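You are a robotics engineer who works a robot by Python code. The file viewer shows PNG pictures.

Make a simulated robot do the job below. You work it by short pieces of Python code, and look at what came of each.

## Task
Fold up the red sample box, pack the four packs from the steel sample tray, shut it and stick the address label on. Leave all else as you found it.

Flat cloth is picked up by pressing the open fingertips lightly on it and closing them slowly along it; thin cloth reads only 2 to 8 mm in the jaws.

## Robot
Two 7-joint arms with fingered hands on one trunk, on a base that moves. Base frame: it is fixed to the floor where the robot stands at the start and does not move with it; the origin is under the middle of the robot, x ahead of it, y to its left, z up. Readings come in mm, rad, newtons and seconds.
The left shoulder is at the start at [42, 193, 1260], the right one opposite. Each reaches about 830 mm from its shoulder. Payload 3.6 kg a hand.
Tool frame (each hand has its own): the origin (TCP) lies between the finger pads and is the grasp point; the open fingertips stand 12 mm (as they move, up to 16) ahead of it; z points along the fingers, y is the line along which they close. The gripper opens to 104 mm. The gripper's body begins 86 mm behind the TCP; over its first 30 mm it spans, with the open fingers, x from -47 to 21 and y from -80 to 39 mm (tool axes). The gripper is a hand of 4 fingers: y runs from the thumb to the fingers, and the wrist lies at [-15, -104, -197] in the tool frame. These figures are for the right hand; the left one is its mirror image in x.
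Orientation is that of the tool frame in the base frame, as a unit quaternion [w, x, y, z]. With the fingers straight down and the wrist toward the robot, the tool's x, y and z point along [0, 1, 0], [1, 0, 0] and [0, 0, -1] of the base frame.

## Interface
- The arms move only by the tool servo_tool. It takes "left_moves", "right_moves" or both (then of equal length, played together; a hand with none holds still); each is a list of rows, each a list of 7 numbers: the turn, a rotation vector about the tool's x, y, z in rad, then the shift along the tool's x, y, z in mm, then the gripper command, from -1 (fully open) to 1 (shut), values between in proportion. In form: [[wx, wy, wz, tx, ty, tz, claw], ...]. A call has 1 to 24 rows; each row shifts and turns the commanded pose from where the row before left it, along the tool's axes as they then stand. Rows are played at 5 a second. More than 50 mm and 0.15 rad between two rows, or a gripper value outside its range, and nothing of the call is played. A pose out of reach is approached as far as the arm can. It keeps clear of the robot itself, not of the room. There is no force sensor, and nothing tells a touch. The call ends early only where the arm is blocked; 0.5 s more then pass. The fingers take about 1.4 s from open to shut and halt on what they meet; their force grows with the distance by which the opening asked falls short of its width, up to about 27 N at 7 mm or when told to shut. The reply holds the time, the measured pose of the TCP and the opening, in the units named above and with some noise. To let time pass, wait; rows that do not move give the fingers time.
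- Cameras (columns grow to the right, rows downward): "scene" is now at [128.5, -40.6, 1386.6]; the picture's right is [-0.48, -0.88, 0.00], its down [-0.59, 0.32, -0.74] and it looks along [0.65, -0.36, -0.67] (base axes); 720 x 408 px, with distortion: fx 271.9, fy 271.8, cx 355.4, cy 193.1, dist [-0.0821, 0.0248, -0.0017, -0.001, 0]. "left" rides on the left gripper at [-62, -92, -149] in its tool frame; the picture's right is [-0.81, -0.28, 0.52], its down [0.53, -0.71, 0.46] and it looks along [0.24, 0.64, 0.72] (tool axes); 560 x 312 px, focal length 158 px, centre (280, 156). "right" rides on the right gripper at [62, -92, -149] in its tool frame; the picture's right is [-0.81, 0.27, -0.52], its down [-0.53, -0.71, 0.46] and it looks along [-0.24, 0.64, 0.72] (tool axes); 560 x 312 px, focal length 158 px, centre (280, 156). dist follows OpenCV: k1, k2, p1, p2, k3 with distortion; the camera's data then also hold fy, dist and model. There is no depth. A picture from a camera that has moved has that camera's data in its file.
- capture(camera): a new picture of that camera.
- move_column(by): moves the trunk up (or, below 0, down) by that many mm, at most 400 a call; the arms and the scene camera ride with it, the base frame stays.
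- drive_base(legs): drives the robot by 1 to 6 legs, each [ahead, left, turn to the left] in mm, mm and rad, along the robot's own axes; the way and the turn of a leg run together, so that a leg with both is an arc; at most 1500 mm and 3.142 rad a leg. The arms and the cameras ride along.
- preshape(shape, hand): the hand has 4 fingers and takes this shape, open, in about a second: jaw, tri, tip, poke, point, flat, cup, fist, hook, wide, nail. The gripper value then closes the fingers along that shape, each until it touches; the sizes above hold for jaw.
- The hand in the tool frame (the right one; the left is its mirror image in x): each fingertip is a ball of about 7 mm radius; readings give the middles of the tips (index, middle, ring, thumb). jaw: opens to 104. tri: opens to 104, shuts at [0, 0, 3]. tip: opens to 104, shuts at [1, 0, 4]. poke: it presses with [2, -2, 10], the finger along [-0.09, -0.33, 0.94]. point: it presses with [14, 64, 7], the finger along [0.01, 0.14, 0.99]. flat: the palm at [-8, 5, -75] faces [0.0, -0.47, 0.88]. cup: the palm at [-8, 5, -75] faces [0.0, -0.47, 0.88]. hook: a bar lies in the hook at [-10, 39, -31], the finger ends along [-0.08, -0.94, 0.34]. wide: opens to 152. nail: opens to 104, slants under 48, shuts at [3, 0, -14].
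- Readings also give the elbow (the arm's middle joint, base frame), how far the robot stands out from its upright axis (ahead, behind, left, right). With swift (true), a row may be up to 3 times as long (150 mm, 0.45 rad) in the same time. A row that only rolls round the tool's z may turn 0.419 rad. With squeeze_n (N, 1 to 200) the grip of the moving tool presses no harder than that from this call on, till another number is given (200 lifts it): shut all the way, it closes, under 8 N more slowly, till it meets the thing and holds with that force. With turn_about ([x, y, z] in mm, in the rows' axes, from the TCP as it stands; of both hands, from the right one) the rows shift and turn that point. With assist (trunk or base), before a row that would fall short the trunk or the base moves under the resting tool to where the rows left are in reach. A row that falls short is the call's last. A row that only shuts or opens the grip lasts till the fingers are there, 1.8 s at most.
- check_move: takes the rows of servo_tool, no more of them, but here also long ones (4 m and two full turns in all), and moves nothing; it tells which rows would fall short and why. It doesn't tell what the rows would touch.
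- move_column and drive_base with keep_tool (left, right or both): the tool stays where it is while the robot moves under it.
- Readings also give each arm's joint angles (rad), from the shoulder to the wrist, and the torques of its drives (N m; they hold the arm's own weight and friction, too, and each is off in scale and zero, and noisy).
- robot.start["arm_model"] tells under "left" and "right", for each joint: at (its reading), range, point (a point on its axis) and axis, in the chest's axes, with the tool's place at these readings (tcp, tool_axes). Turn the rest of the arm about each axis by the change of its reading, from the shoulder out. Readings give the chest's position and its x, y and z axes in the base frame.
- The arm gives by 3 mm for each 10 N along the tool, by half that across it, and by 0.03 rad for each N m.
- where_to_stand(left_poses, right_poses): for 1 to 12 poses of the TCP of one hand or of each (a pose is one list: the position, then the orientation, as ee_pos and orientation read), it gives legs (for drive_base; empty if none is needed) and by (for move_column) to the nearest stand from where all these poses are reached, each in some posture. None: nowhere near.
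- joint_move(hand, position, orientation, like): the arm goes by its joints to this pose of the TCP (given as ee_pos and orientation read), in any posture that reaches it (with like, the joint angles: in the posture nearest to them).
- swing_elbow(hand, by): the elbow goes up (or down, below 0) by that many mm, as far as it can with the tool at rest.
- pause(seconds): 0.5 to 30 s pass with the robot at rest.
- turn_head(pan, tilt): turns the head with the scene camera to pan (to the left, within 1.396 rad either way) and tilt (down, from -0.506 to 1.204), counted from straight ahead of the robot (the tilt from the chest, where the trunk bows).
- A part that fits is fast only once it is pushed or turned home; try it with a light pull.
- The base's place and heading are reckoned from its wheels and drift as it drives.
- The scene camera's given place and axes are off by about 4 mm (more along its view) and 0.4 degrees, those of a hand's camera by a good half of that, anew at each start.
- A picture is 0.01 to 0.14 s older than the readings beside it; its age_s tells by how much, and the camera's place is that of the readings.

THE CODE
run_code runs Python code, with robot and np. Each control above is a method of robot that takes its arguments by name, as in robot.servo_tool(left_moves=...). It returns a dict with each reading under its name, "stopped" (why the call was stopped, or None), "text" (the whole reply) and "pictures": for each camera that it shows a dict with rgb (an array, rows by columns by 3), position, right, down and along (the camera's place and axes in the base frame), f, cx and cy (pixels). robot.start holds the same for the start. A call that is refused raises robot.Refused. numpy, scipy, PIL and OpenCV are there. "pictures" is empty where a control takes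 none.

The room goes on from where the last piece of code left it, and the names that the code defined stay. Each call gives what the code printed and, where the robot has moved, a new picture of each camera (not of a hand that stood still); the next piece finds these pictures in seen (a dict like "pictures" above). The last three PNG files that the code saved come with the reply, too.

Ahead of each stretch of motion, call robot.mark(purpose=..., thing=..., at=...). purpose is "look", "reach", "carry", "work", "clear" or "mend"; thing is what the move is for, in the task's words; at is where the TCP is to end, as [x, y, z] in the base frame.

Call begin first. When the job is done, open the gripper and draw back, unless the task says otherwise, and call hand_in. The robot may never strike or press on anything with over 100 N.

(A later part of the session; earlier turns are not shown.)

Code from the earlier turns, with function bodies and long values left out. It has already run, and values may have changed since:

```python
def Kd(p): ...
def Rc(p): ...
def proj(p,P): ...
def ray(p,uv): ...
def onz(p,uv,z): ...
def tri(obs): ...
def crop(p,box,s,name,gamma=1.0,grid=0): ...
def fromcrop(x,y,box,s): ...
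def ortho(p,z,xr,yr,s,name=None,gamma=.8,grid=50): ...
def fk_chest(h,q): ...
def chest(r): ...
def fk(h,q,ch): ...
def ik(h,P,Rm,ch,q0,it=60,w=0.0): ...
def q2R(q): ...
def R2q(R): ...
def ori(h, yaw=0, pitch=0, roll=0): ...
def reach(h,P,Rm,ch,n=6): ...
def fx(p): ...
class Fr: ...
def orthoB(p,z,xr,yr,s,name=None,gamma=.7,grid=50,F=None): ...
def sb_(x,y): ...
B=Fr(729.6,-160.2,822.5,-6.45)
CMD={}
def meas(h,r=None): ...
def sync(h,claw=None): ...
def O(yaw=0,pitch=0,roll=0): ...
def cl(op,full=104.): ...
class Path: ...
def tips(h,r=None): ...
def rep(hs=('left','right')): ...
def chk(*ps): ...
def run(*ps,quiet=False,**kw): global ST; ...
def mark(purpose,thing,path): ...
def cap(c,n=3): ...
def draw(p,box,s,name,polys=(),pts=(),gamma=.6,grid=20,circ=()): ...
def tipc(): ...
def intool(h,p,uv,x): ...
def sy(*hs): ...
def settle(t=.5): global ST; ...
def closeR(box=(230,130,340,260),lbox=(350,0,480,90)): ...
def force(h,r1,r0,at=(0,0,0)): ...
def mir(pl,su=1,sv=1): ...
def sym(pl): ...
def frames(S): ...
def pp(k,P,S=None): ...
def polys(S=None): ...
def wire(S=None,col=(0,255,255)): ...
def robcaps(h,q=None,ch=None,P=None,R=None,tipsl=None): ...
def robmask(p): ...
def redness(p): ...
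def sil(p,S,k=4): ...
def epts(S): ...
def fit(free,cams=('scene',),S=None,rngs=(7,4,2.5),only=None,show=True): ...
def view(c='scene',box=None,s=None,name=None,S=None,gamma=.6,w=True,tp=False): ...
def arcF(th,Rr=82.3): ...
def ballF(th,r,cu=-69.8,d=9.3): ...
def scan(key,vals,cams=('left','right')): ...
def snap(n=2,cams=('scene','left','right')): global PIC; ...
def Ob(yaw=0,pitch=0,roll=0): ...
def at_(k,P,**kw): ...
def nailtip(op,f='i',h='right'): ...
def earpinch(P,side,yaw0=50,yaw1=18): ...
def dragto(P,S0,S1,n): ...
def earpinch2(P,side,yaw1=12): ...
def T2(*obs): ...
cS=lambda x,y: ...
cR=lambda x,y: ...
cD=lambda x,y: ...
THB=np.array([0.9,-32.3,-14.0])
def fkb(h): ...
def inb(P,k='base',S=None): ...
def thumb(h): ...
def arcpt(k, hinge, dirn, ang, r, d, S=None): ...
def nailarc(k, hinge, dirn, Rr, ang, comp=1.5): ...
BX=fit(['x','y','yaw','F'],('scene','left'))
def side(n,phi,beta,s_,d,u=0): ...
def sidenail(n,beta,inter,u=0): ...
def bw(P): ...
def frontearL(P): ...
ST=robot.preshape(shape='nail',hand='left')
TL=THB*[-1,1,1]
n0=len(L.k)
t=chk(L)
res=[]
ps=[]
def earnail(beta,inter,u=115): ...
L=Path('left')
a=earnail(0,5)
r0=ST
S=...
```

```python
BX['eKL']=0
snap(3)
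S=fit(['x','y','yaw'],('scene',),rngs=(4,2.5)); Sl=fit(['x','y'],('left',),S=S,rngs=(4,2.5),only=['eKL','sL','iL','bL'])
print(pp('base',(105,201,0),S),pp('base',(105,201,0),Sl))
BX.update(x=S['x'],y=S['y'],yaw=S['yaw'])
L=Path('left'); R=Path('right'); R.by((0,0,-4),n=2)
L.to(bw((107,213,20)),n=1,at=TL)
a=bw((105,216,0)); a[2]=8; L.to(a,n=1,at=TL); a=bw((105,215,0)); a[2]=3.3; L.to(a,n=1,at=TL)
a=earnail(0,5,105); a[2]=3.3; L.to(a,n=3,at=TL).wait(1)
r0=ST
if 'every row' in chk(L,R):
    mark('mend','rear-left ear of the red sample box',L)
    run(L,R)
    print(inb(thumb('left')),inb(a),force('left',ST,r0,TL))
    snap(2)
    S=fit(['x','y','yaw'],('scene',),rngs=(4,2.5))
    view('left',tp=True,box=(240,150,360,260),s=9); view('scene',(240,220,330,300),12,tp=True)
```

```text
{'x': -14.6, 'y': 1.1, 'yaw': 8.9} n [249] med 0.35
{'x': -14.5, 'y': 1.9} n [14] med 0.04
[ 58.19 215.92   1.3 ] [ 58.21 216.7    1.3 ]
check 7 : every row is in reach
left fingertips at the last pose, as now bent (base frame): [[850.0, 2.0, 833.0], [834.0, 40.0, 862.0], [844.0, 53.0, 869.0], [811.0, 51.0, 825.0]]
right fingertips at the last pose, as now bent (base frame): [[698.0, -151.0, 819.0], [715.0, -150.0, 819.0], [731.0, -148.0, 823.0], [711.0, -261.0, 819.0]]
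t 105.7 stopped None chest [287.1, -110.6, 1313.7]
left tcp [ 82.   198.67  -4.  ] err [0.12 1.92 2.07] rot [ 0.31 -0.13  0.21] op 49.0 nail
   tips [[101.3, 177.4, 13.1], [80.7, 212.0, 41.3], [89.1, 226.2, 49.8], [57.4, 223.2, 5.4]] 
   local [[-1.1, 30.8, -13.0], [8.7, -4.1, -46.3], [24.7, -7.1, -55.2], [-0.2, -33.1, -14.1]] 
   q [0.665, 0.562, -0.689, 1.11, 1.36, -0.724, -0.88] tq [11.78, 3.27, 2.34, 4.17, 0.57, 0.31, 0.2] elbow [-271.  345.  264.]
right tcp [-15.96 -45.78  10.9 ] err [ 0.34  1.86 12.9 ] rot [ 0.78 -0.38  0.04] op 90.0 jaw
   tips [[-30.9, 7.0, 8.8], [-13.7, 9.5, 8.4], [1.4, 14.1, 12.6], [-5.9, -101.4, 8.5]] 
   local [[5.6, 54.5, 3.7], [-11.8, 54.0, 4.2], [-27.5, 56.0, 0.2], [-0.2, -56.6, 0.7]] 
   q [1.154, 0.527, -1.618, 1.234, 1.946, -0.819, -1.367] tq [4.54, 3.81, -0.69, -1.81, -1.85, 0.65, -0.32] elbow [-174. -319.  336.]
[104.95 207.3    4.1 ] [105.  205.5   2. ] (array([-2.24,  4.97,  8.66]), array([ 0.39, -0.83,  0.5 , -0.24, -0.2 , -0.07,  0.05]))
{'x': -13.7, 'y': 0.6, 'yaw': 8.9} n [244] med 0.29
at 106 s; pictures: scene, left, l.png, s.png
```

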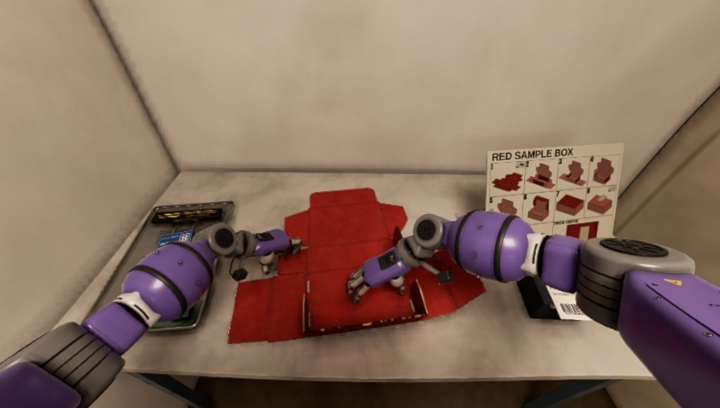

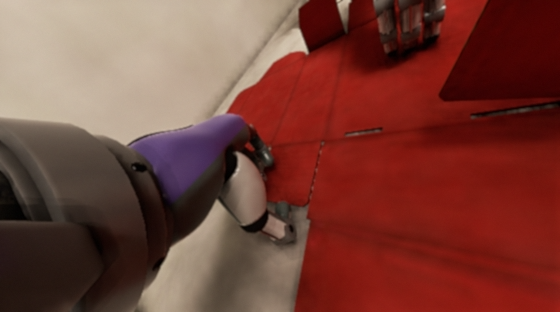

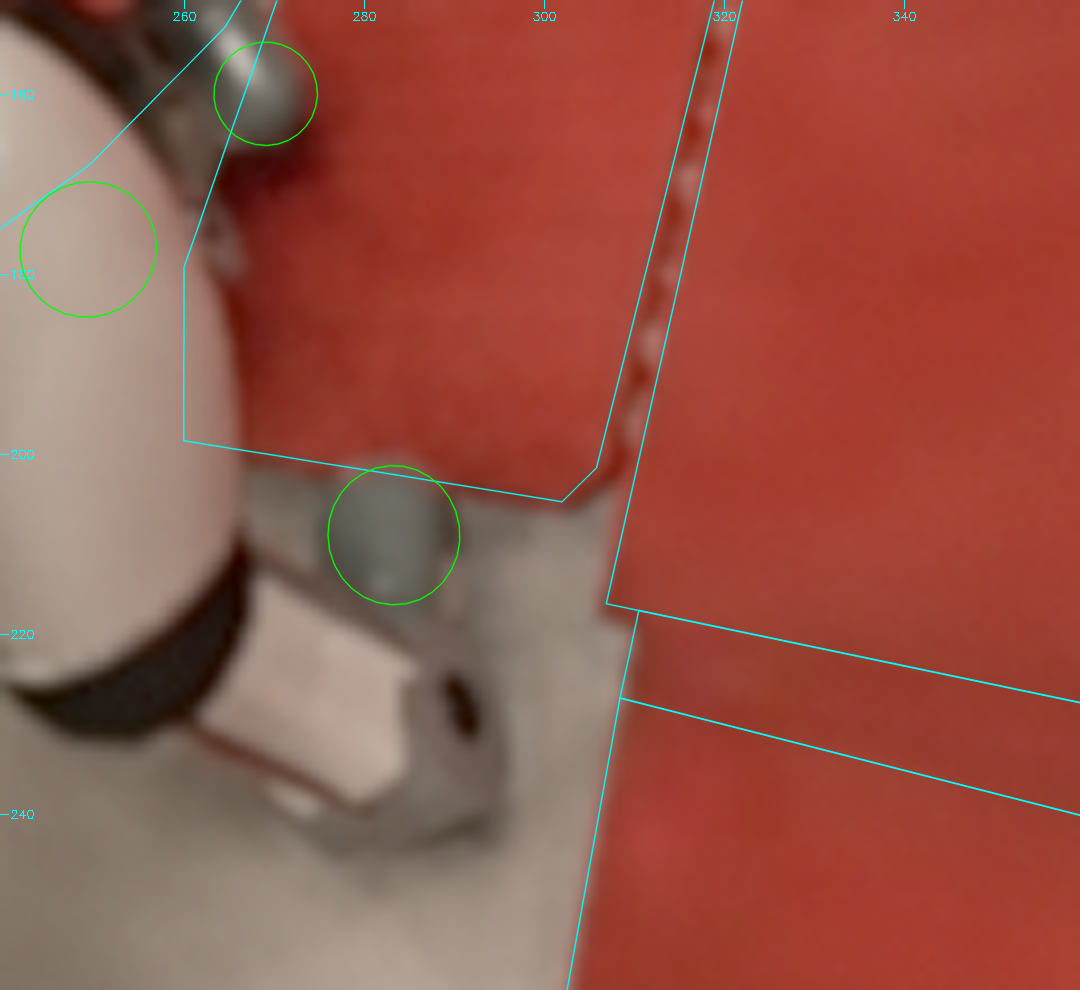

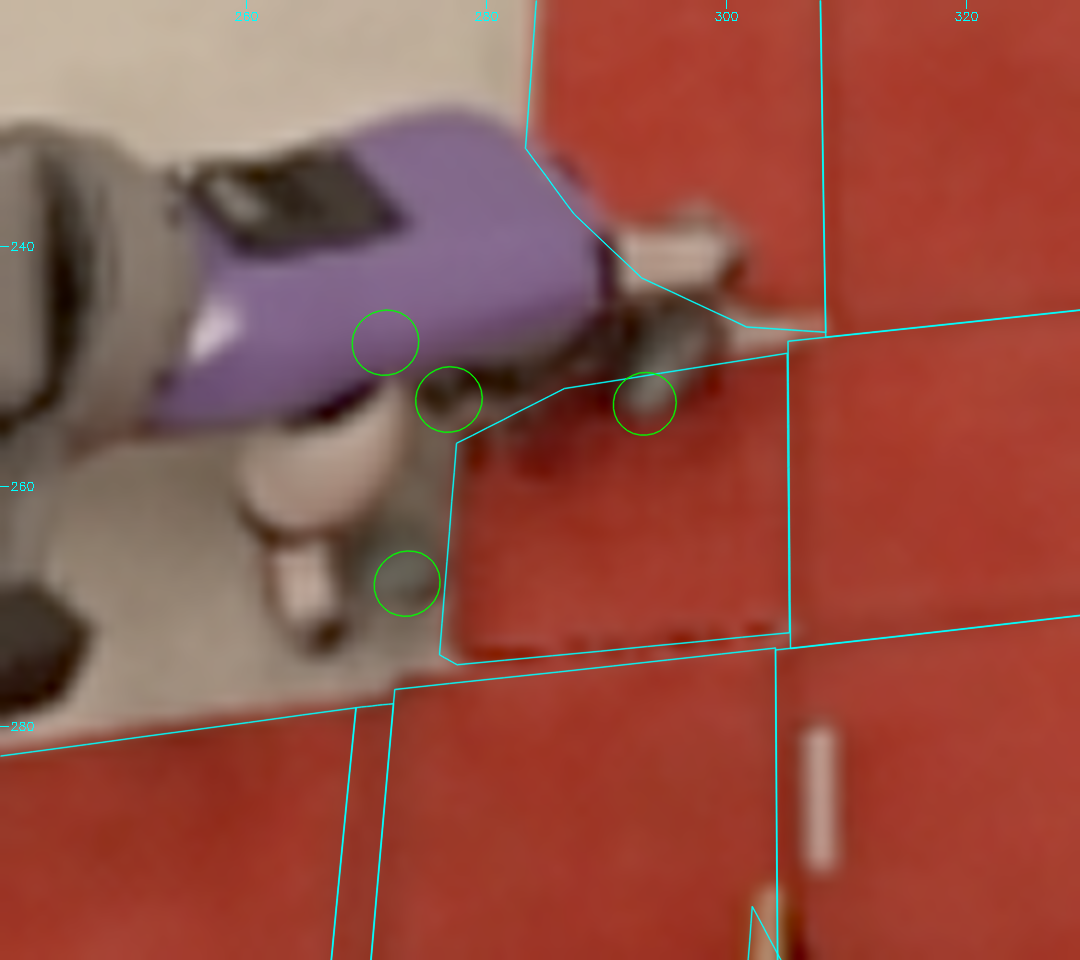

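```python
L=Path('left')
a=earnail(0,10,105); a[2]=3.3; L.to(a,n=2,at=TL).wait(1)
mark('mend','rear-left ear of the red sample box',L)
run(L)
print(inb(thumb('left')),inb(a),force('left',ST,r0,TL))
snap(2)
S=fit(['x','y','yaw'],('scene',),rngs=(4,2.5))
view('left',tp=True,box=(240,150,360,260),s=9); view('scene',(240,220,330,300),12,tp=True)
```

```text
t 106.5 stopped None chest [287.2, -110.1, 1313.6]
left tcp [ 82.37 196.3   -4.  ] err [-0.29  4.48  2.07] rot [ 0.42 -0.09  0.11] op 49.1 nail
   tips [[101.7, 174.9, 13.0], [81.1, 209.6, 41.4], [89.6, 223.7, 49.9], [58.5, 222.2, 5.3]] 
   local [[-1.1, 30.8, -13.0], [8.7, -4.1, -46.3], [24.7, -7.1, -55.2], [1.2, -33.6, -14.0]] 
   q [0.667, 0.56, -0.693, 1.117, 1.347, -0.724, -0.867] tq [12.16, -3.03, 1.86, 6.48, 1.78, 0.36, 0.34] elbow [-271.  345.  264.]
[105.01 204.9    4.5 ] [105.  200.5   2. ] (array([-4.13, 13.39,  9.78]), array([ 0.48, -1.52,  1.11, -0.39, -0.14, -0.19, -0.13]))
{'x': -13.7, 'y': 0.2, 'yaw': 8.8} n [241] med 0.29
at 107 s; pictures: scene, l.png, s.png
```

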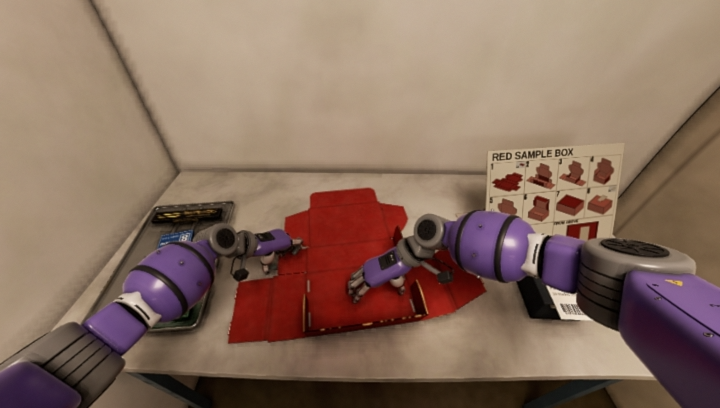

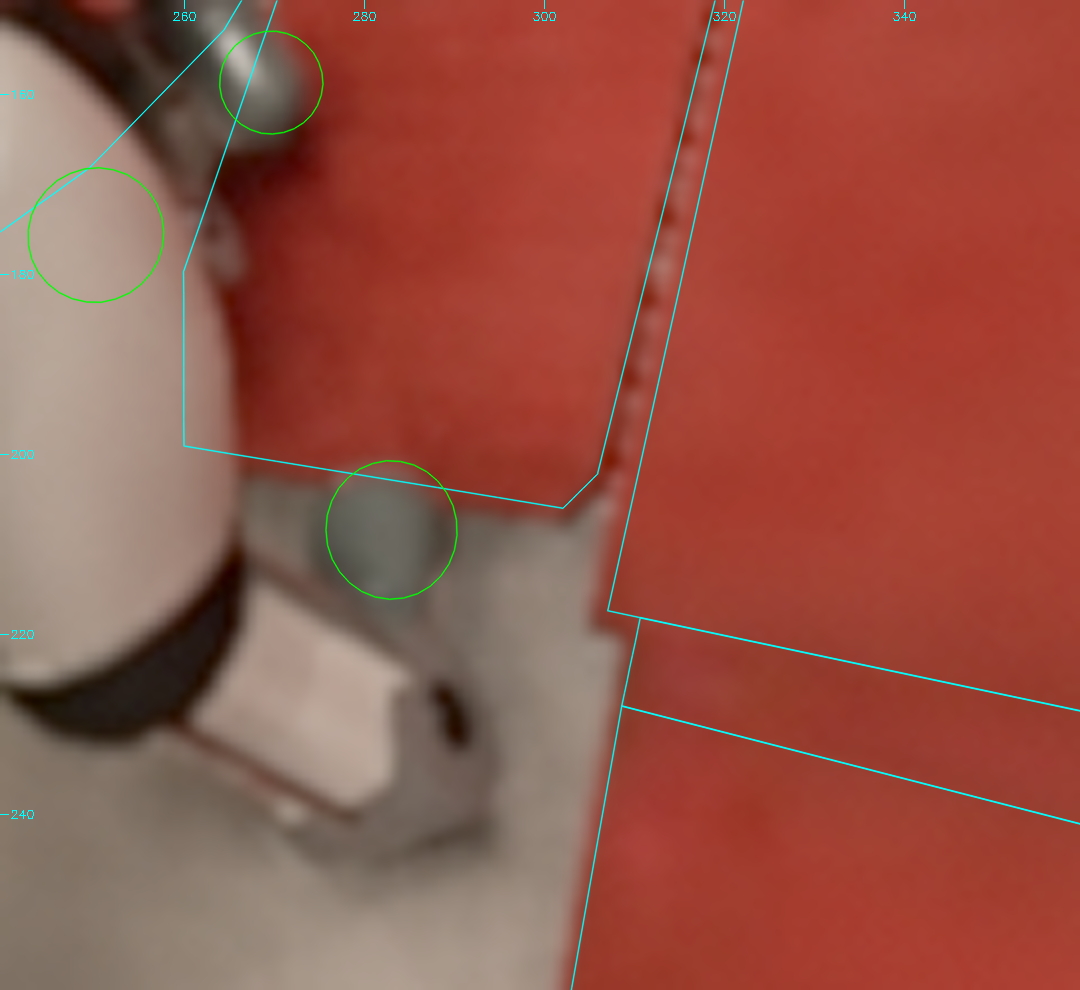

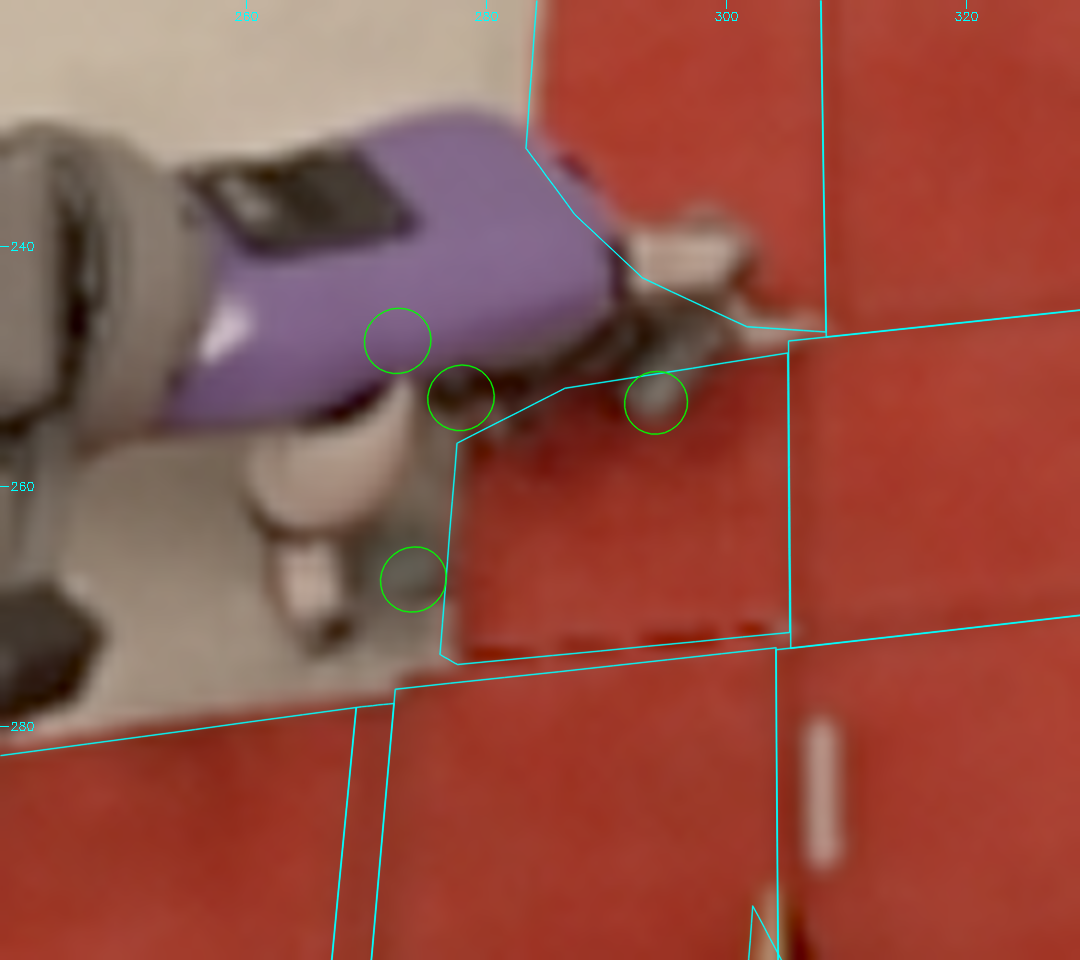

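```python
def earnail(beta,inter,u=105):
    Rw,_=frames(BX)['base']
    return at_('eKL',(u,201-inter,0),eKL=beta)+Rw@np.array([0,6.0,3.0])
L=Path('left')
for b_,it in ((1.5,6.7),(4,7),(8,7),(13,7),(20,7),(27,7)): L.to(earnail(b_,it),n=1,at=TL)
mark('work','rear-left ear of the red sample box',L)
run(L)
print(inb(thumb('left')),inb(earnail(27,7)),force('left',ST,r0,TL))
snap(2); BX['eKL']=27
S=fit(['x','y','yaw'],('scene',),rngs=(4,2.5))
view('left',tp=True,box=(180,80,420,280),s=5); view('scene',(220,190,360,310),8,tp=True)
```

```text
t 108.2 stopped None chest [286.7, -110.6, 1313.1]
left tcp [ 83.33 192.28  28.7 ] err [-0.56  8.36  2.58] rot [ 0.28 -0.05 -0.16] op 46.3 nail
   tips [[102.5, 170.9, 45.8], [82.2, 205.7, 74.0], [90.7, 219.8, 82.5], [61.8, 214.1, 39.3]] 
   local [[-1.1, 30.8, -13.0], [8.7, -4.1, -46.3], [24.7, -7.1, -55.2], [-0.2, -28.9, -14.7]] 
   q [0.689, 0.614, -0.726, 1.227, 1.318, -0.757, -0.745] tq [12.12, -5.0, 1.95, 8.37, 2.62, 0.36, 0.47] elbow [-271.  361.  277.]
[105.34 200.06  36.03] [105.   192.51  34.19] (array([-2.02, 16.64,  6.73]), array([ 0.07, -1.8 ,  1.5 , -0.17, -0.06, -0.22, -0.23]))
{'x': -12.4, 'y': -0.2, 'yaw': 8.5} n [254] med 0.33
at 109 s; pictures: scene, left, l.png, s.png
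```

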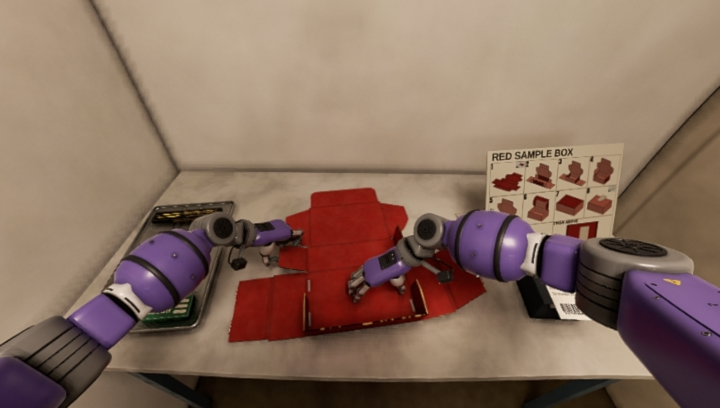

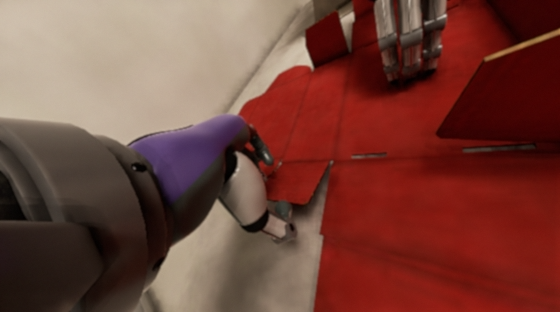

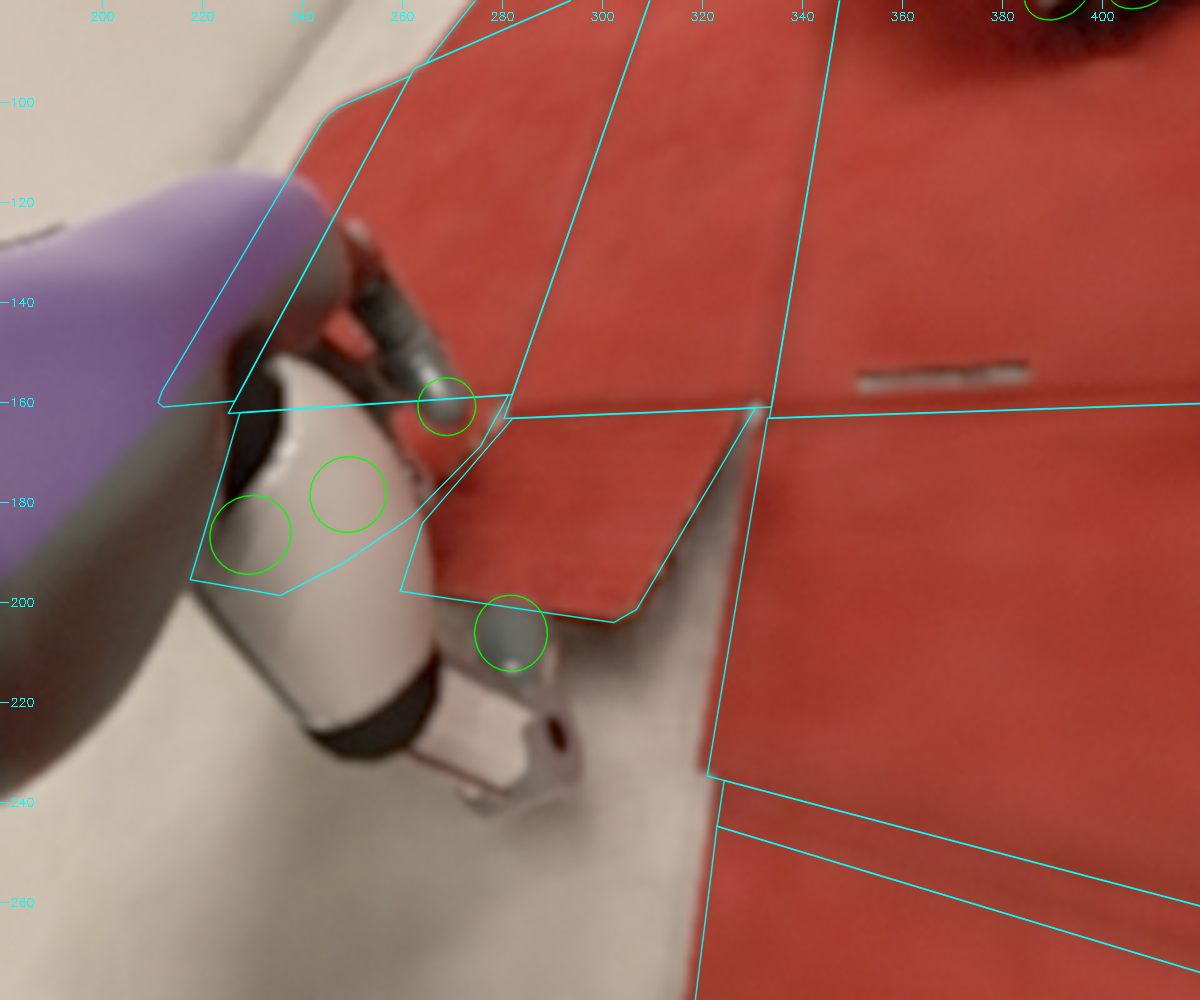

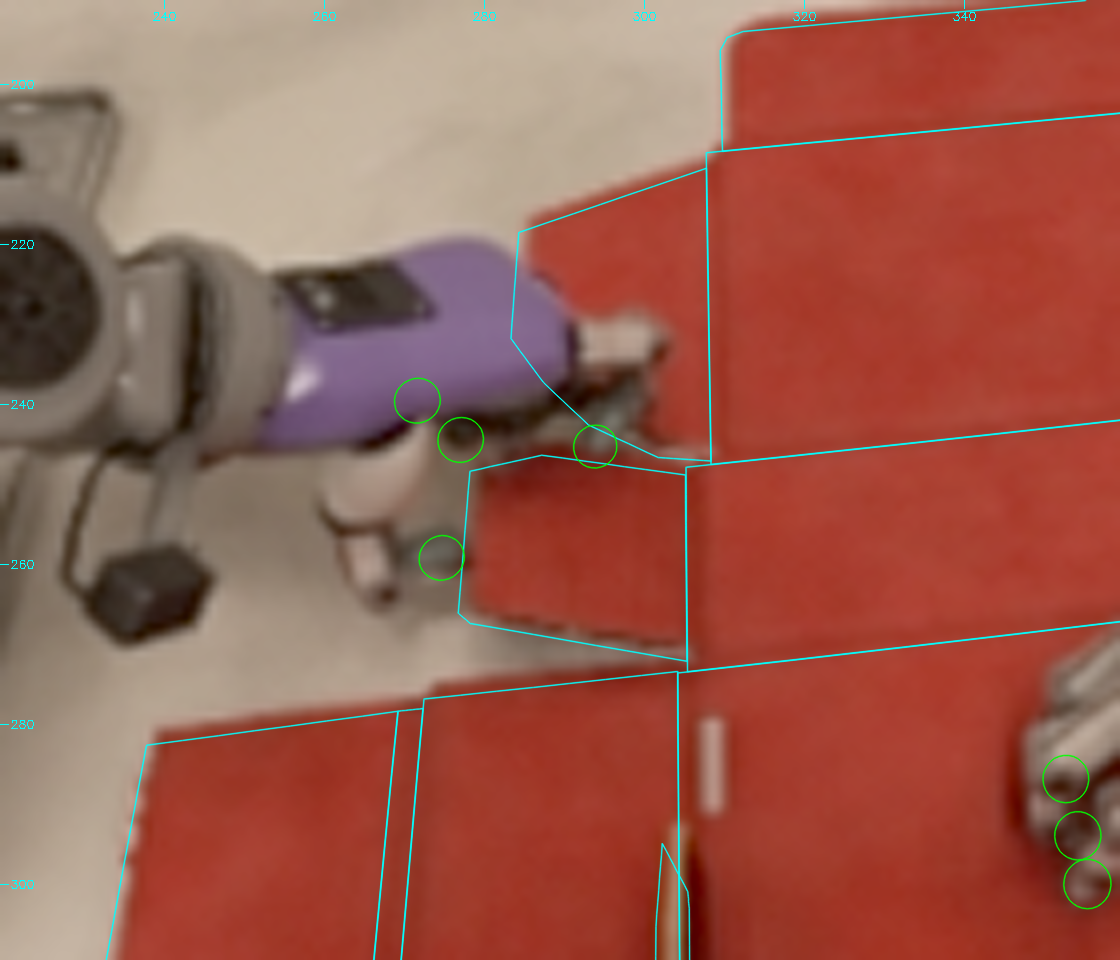

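```python
L=Path('left')
for b_,it in ((35,6.7),(44,6.5),(53,6.5),(62,6.5),(71,6.5),(80,7),(88,9)): L.to(earnail(b_,it),n=1,at=TL)
BX.update(x=-12.4,y=-0.7,yaw=8.5)
hL=(108,125.3); dL_=(0,1)
for ang,r_,d_ in ((98,63,9.3),(110,61,9),(122,60,8.6),(134,60,8.3),(146,60,8.3),(157,60,8),(165,60,7.6),(171,60,7.0)):
    L.to(arcpt('eKL',hL,dL_,ang,r_,d_),n=1,at=TL)
L.wait(3)
for kk in L.k: print(inb(kk[0]+kk[1]@TL).round(1),end=' ')
if 'every row' in chk(L):
    mark('work','rear-left ear of the red sample box',L)
    run(L)
    print(inb(thumb('left')),force('left',ST,r0,TL))
    snap(2); BX['eKL']=171
    S=fit(['x','y','yaw'],('scene',),rngs=(4,2.5))
    view('left',tp=True); view('scene',(240,190,400,330),8,tp=True); view('right',tp=True)
```

```text
[101.9 190.6  42.6] [102.  183.9  51.1] [102.  175.8  58.3] [102.1 166.6  64.1] [102.1 156.6  68.4] [102.2 146.   70.7] [102.3 136.4  69.7] [108.  125.7  63.7] [108.  112.9  60.4] [108.  100.8  55.4] [108.   89.6  48.9] [108.   80.2  40.4] [108.   73.2  30.8] [108.   69.3  22.9] [108.   67.1  16.3] [108.   67.1  16.3] [108.   67.1  16.3] [108.   67.1  16.3] check 18 : every row is in reach
left fingertips at the last pose, as now bent (base frame): [[861.0, -139.0, 848.0], [845.0, -101.0, 876.0], [855.0, -88.0, 884.0], [822.0, -87.0, 839.0]]
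t 114.8 stopped None chest [287.6, -110.9, 1315.2]
left tcp [107.15  59.01   7.9 ] err [-1.73  0.97 -0.33] rot [-0.24  0.22 -0.05] op 49.3 nail
   tips [[126.5, 37.8, 25.1], [106.2, 72.8, 53.1], [114.7, 87.0, 61.4], [83.8, 83.0, 17.2]] 
   local [[-1.1, 30.8, -13.0], [8.7, -4.1, -46.3], [24.7, -7.1, -55.2], [0.0, -31.8, -13.9]] 
   q [0.777, 0.319, -0.831, 1.065, 1.049, -0.677, -0.531] tq [15.66, 0.71, 3.21, 5.78, 0.28, 0.56, 0.16] elbow [-231.  273.  261.]
[106.79  68.09  16.44] (array([-2.67,  5.86,  3.99]), array([ 1.92, -3.41, -0.03,  0.14, -0.81, -0.37, -0.07]))
{'x': -12.6, 'y': 0.1, 'yaw': 8.6} n [217] med 0.28
at 116 s; pictures: scene, left, l.png, s.png, r.png
```

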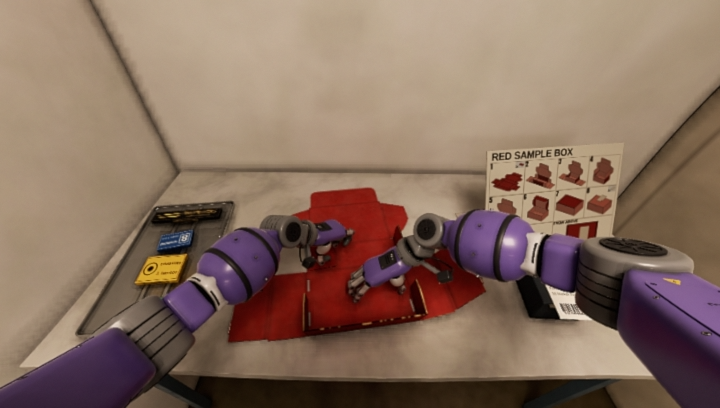

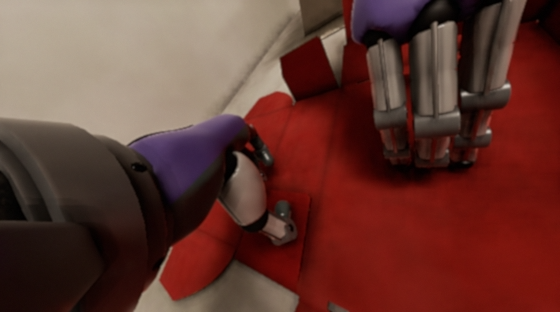

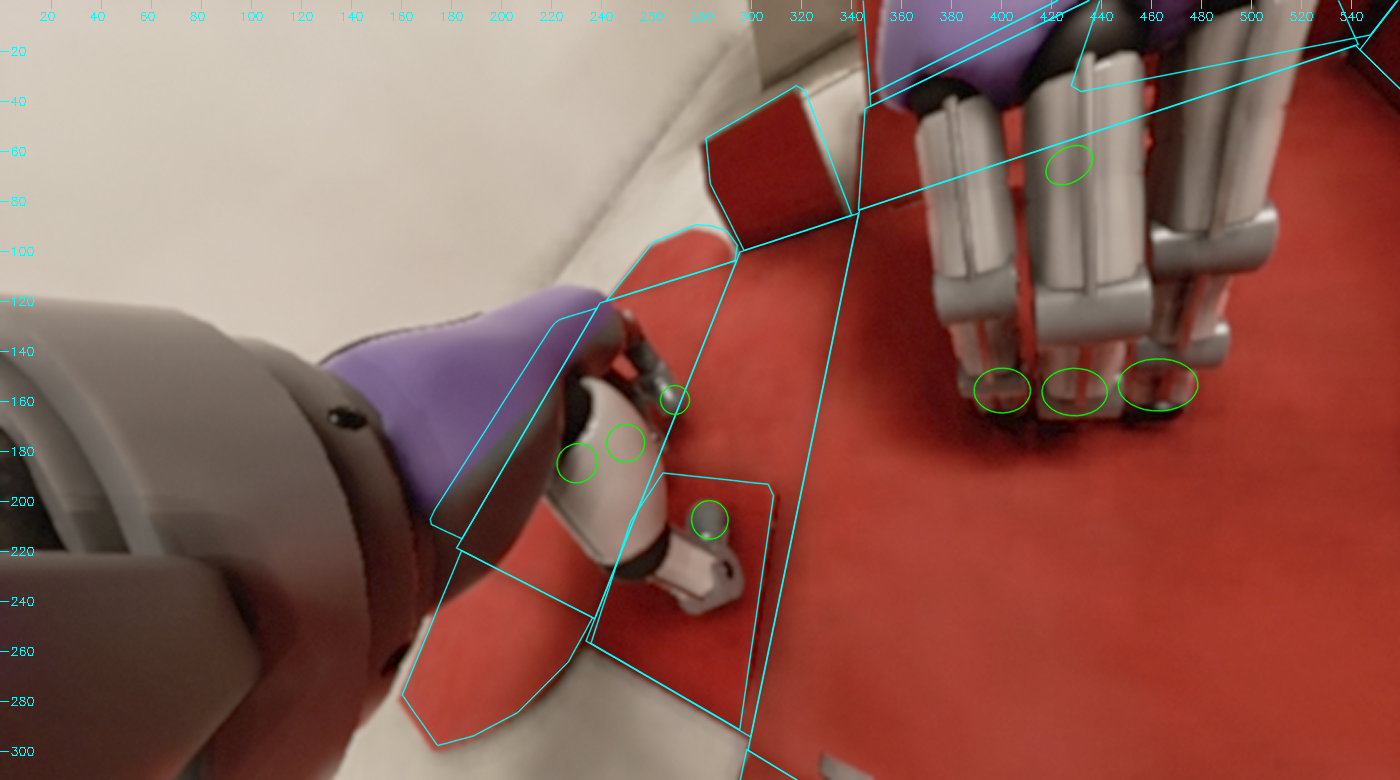

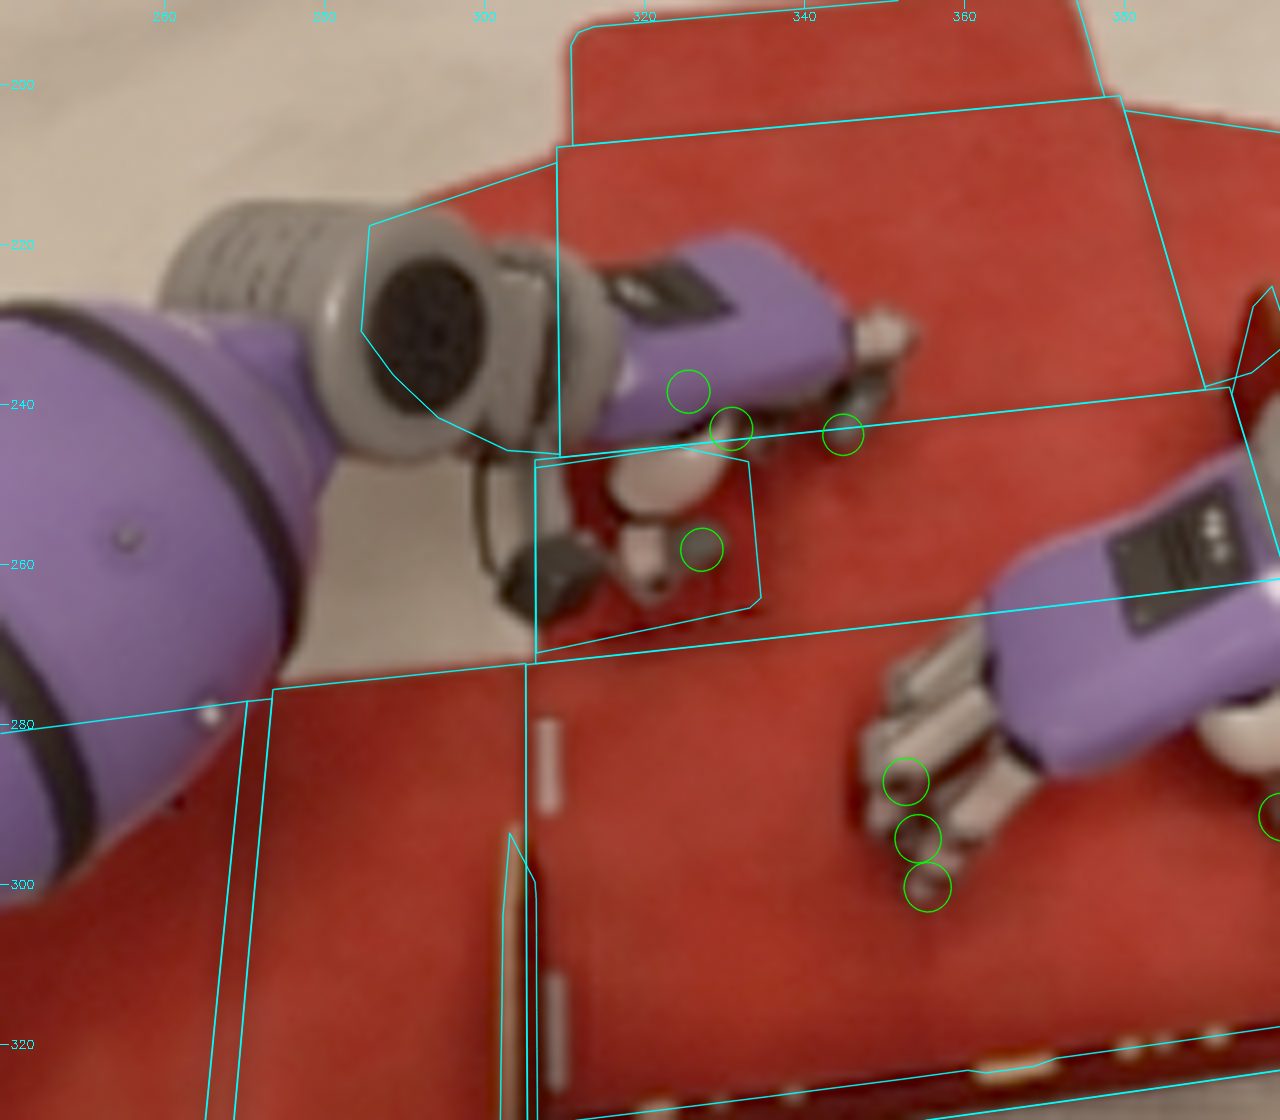

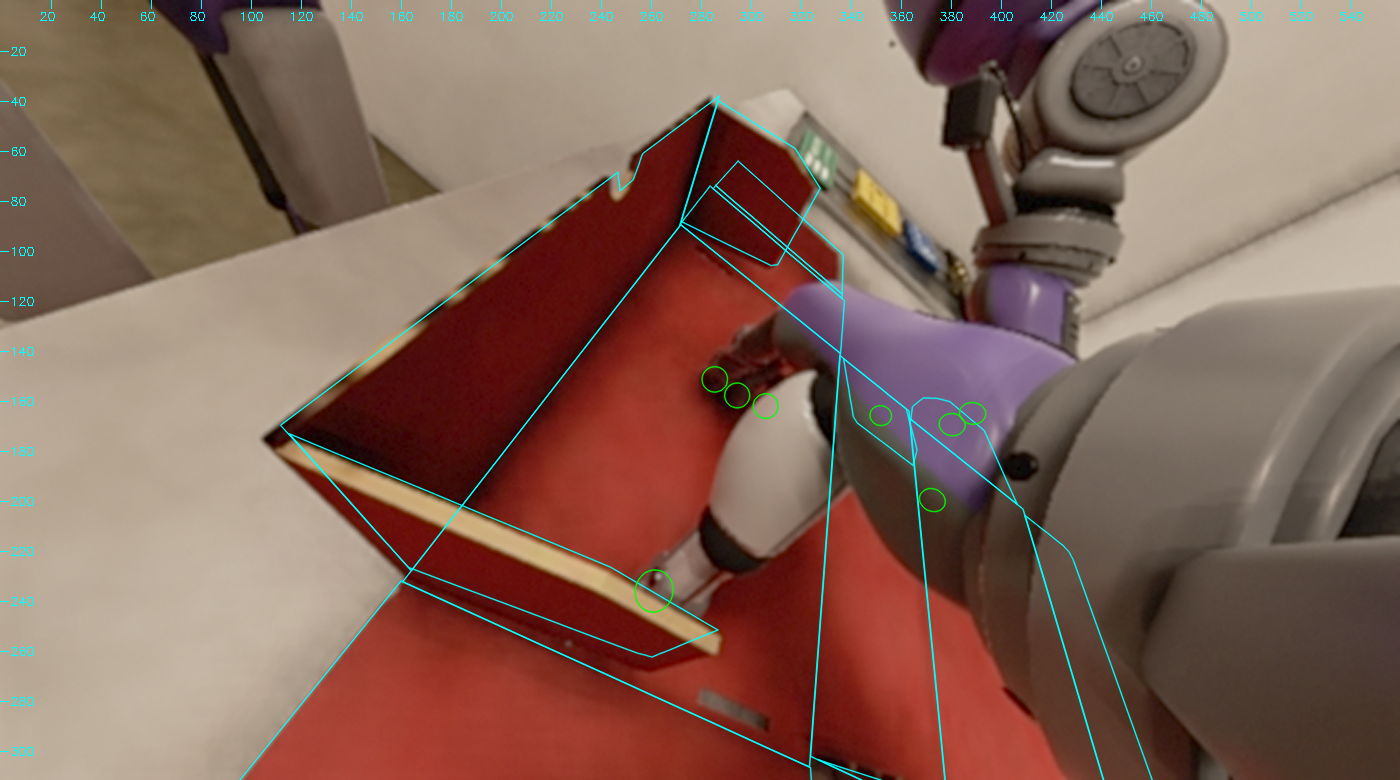

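```python
BX.update(x=-12.6,y=-0.5,yaw=8.6)
L=Path('left')
for ang,r_,d_,y_,p_ in ((150,61,9,-60,7),(128,62,9.5,-67,6),(106,63,10.5,-74,4),(86,65,12,-81,2)):
    L.to(arcpt('eKL',(112,125.3),dL_,ang,r_,d_),Ob(y_,p_),n=1,at=TL)
L.to(bw((121,125.3,56)),Ob(-90,0),n=2)
if 'every row' in chk(L):
    mark('reach','rear-left ear, to raise the rear wall of the red sample box',L)
    run(L,quiet=True)
    ST=robot.preshape(shape='jaw',hand='left'); CMD['left'][2]=-1
    rep()
    snap(2); BX['eKL']=89
    S=fit(['x','y','yaw'],('scene',),rngs=(4,2.5))
    view('left',tp=True); view('scene',(240,190,400,330),8,tp=True)
```

```text
check 6 : every row is in reach
left fingertips at the last pose, as now bent (base frame): [[833.0, -61.0, 892.0], [842.0, -25.0, 926.0], [858.0, -22.0, 934.0], [832.0, 3.0, 893.0]]
t 120.3 stopped None chest [287.6, -110.8, 1315.1]
left tcp [ 87.03 142.58  56.6 ] err [-1.27  1.09 -0.7 ] rot [-0.34 -0.05  0.14] op 97.8 jaw
   tips [[91.2, 83.6, 54.3], [106.6, 89.0, 52.0], [122.8, 97.1, 54.4], [76.9, 199.7, 53.8]] 
   local [[-4.8, 58.9, 2.7], [11.2, 55.9, 4.9], [28.4, 50.4, 2.5], [-1.3, -58.0, 2.5]] 
   q [0.988, 0.401, -0.827, 0.873, 1.466, -1.218, -1.325] tq [17.62, 3.84, 3.34, 4.8, 0.75, 0.0, 0.03] elbow [-193.  299.  310.]
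right tcp [-14.13 -46.78  10.1 ] err [ 2.17  0.86 12.1 ] rot [ 0.54 -0.3  -0.08] op 89.8 jaw
   tips [[-29.0, 6.0, 7.8], [-13.0, 9.1, 6.9], [3.3, 13.1, 11.5], [-4.8, -102.3, 6.3]] 
   local [[5.6, 54.5, 3.7], [-10.7, 54.8, 4.7], [-27.5, 56.0, 0.2], [0.4, -56.4, 2.3]] 
   q [1.15, 0.525, -1.62, 1.229, 1.946, -0.819, -1.367] tq [4.07, 2.19, -0.79, -1.84, -1.64, 0.65, -0.33] elbow [-176. -318.  337.]
{'x': -12.6, 'y': 0.1, 'yaw': 8.5} n [248] med 0.35
at 121 s; pictures: scene, left, l.png, s.png
```

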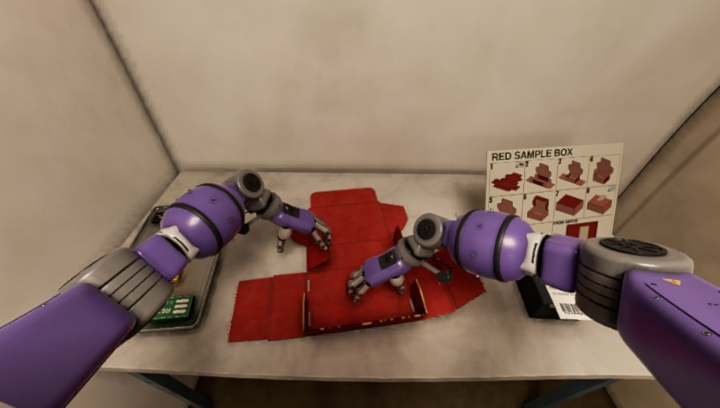

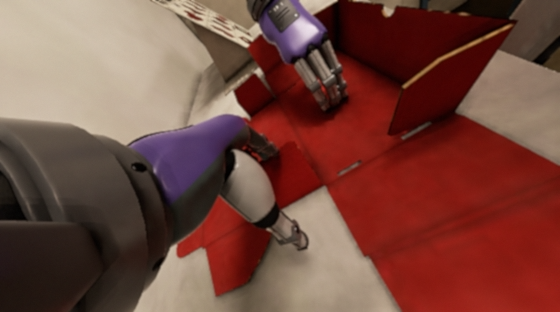

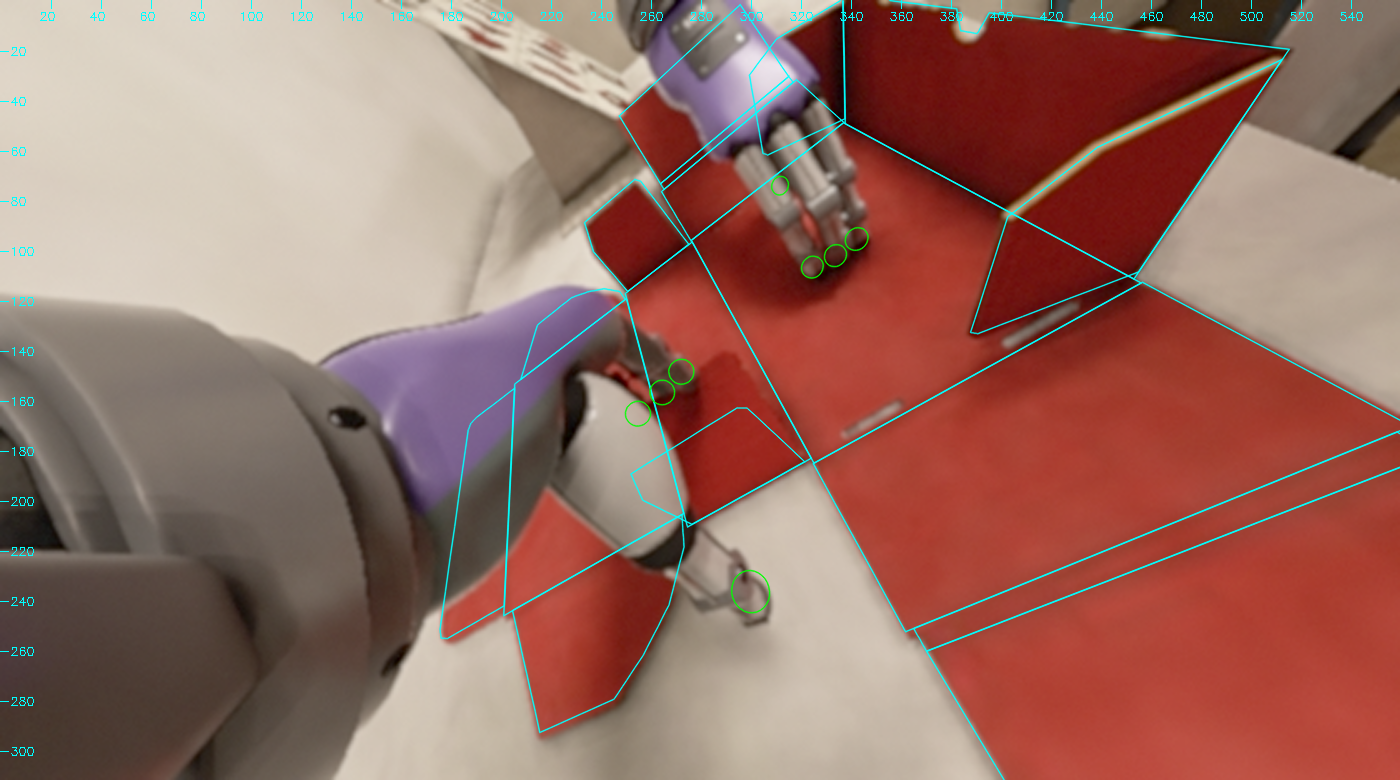

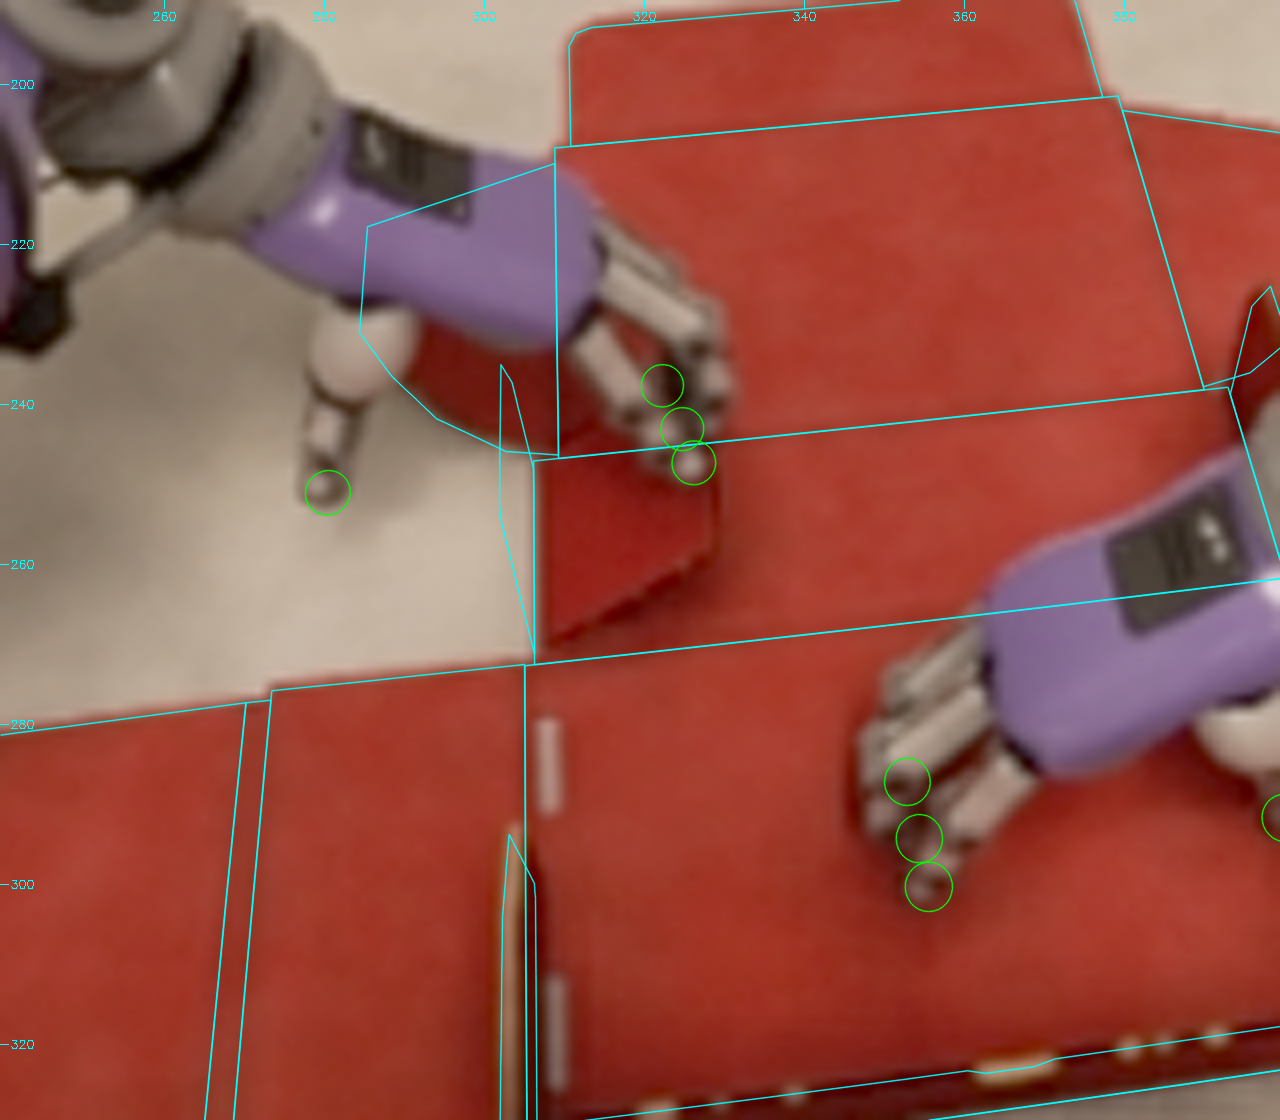

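```python
for a in (125,130,135,140,145,150):
    S=dict(BX); S['eKL']=a
    P=pp('eKL',[(86,197),(89,201),(145,201),(157.5,177)],S)
    print(a,proj(PIC['scene'],B.w(P)).round(1).tolist(),proj(PIC['left'],B.w(P)).round(1).tolist(),inb(P[1]).round(1))
print(inb(tips('left')).round(1))
S=dict(BX);S['eKL']=143
view('left',S=S,tp=True,box=(220,100,360,230),s=8); view('scene',(290,215,350,280),16,S=S,tp=True); view('right',S=S,tp=True)
```

```text
125 [[320.1, 256.0], [320.8, 254.1], [319.9, 236.8], [315.3, 238.4]] [[291.2, 142.3], [287.4, 141.1], [253.2, 164.0], [256.9, 181.9]] [89.  81.9 62. ]
130 [[322.2, 256.7], [323.1, 254.9], [322.1, 237.6], [316.7, 238.9]] [[291.3, 141.3], [287.7, 140.1], [254.4, 162.4], [257.6, 180.5]] [89.  76.6 58. ]
135 [[324.2, 257.5], [325.2, 255.7], [324.0, 238.4], [318.0, 239.5]] [[291.7, 140.7], [288.2, 139.5], [255.8, 161.2], [258.5, 179.4]] [89.  71.8 53.5]
140 [[326.0, 258.4], [327.1, 256.7], [325.8, 239.4], [319.3, 240.2]] [[292.2, 140.5], [288.9, 139.3], [257.4, 160.5], [259.5, 178.5]] [89.  67.3 48.7]
145 [[327.7, 259.4], [328.8, 257.7], [327.5, 240.5], [320.4, 240.9]] [[293.0, 140.6], [289.8, 139.4], [259.1, 160.0], [260.6, 177.9]] [89.  63.3 43.4]
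150 [[329.1, 260.4], [330.3, 258.9], [328.9, 241.7], [321.4, 241.7]] [[293.9, 141.0], [290.8, 139.9], [260.8, 159.9], [261.8, 177.5]] [89.  59.7 37.8]
[[115.3  67.6  53. ]
 [131.2  70.7  50.7]
 [148.4  76.2  53.1]
 [118.5 184.6  52.5]]
at 121 s; pictures: l.png, s.png, r.png
```

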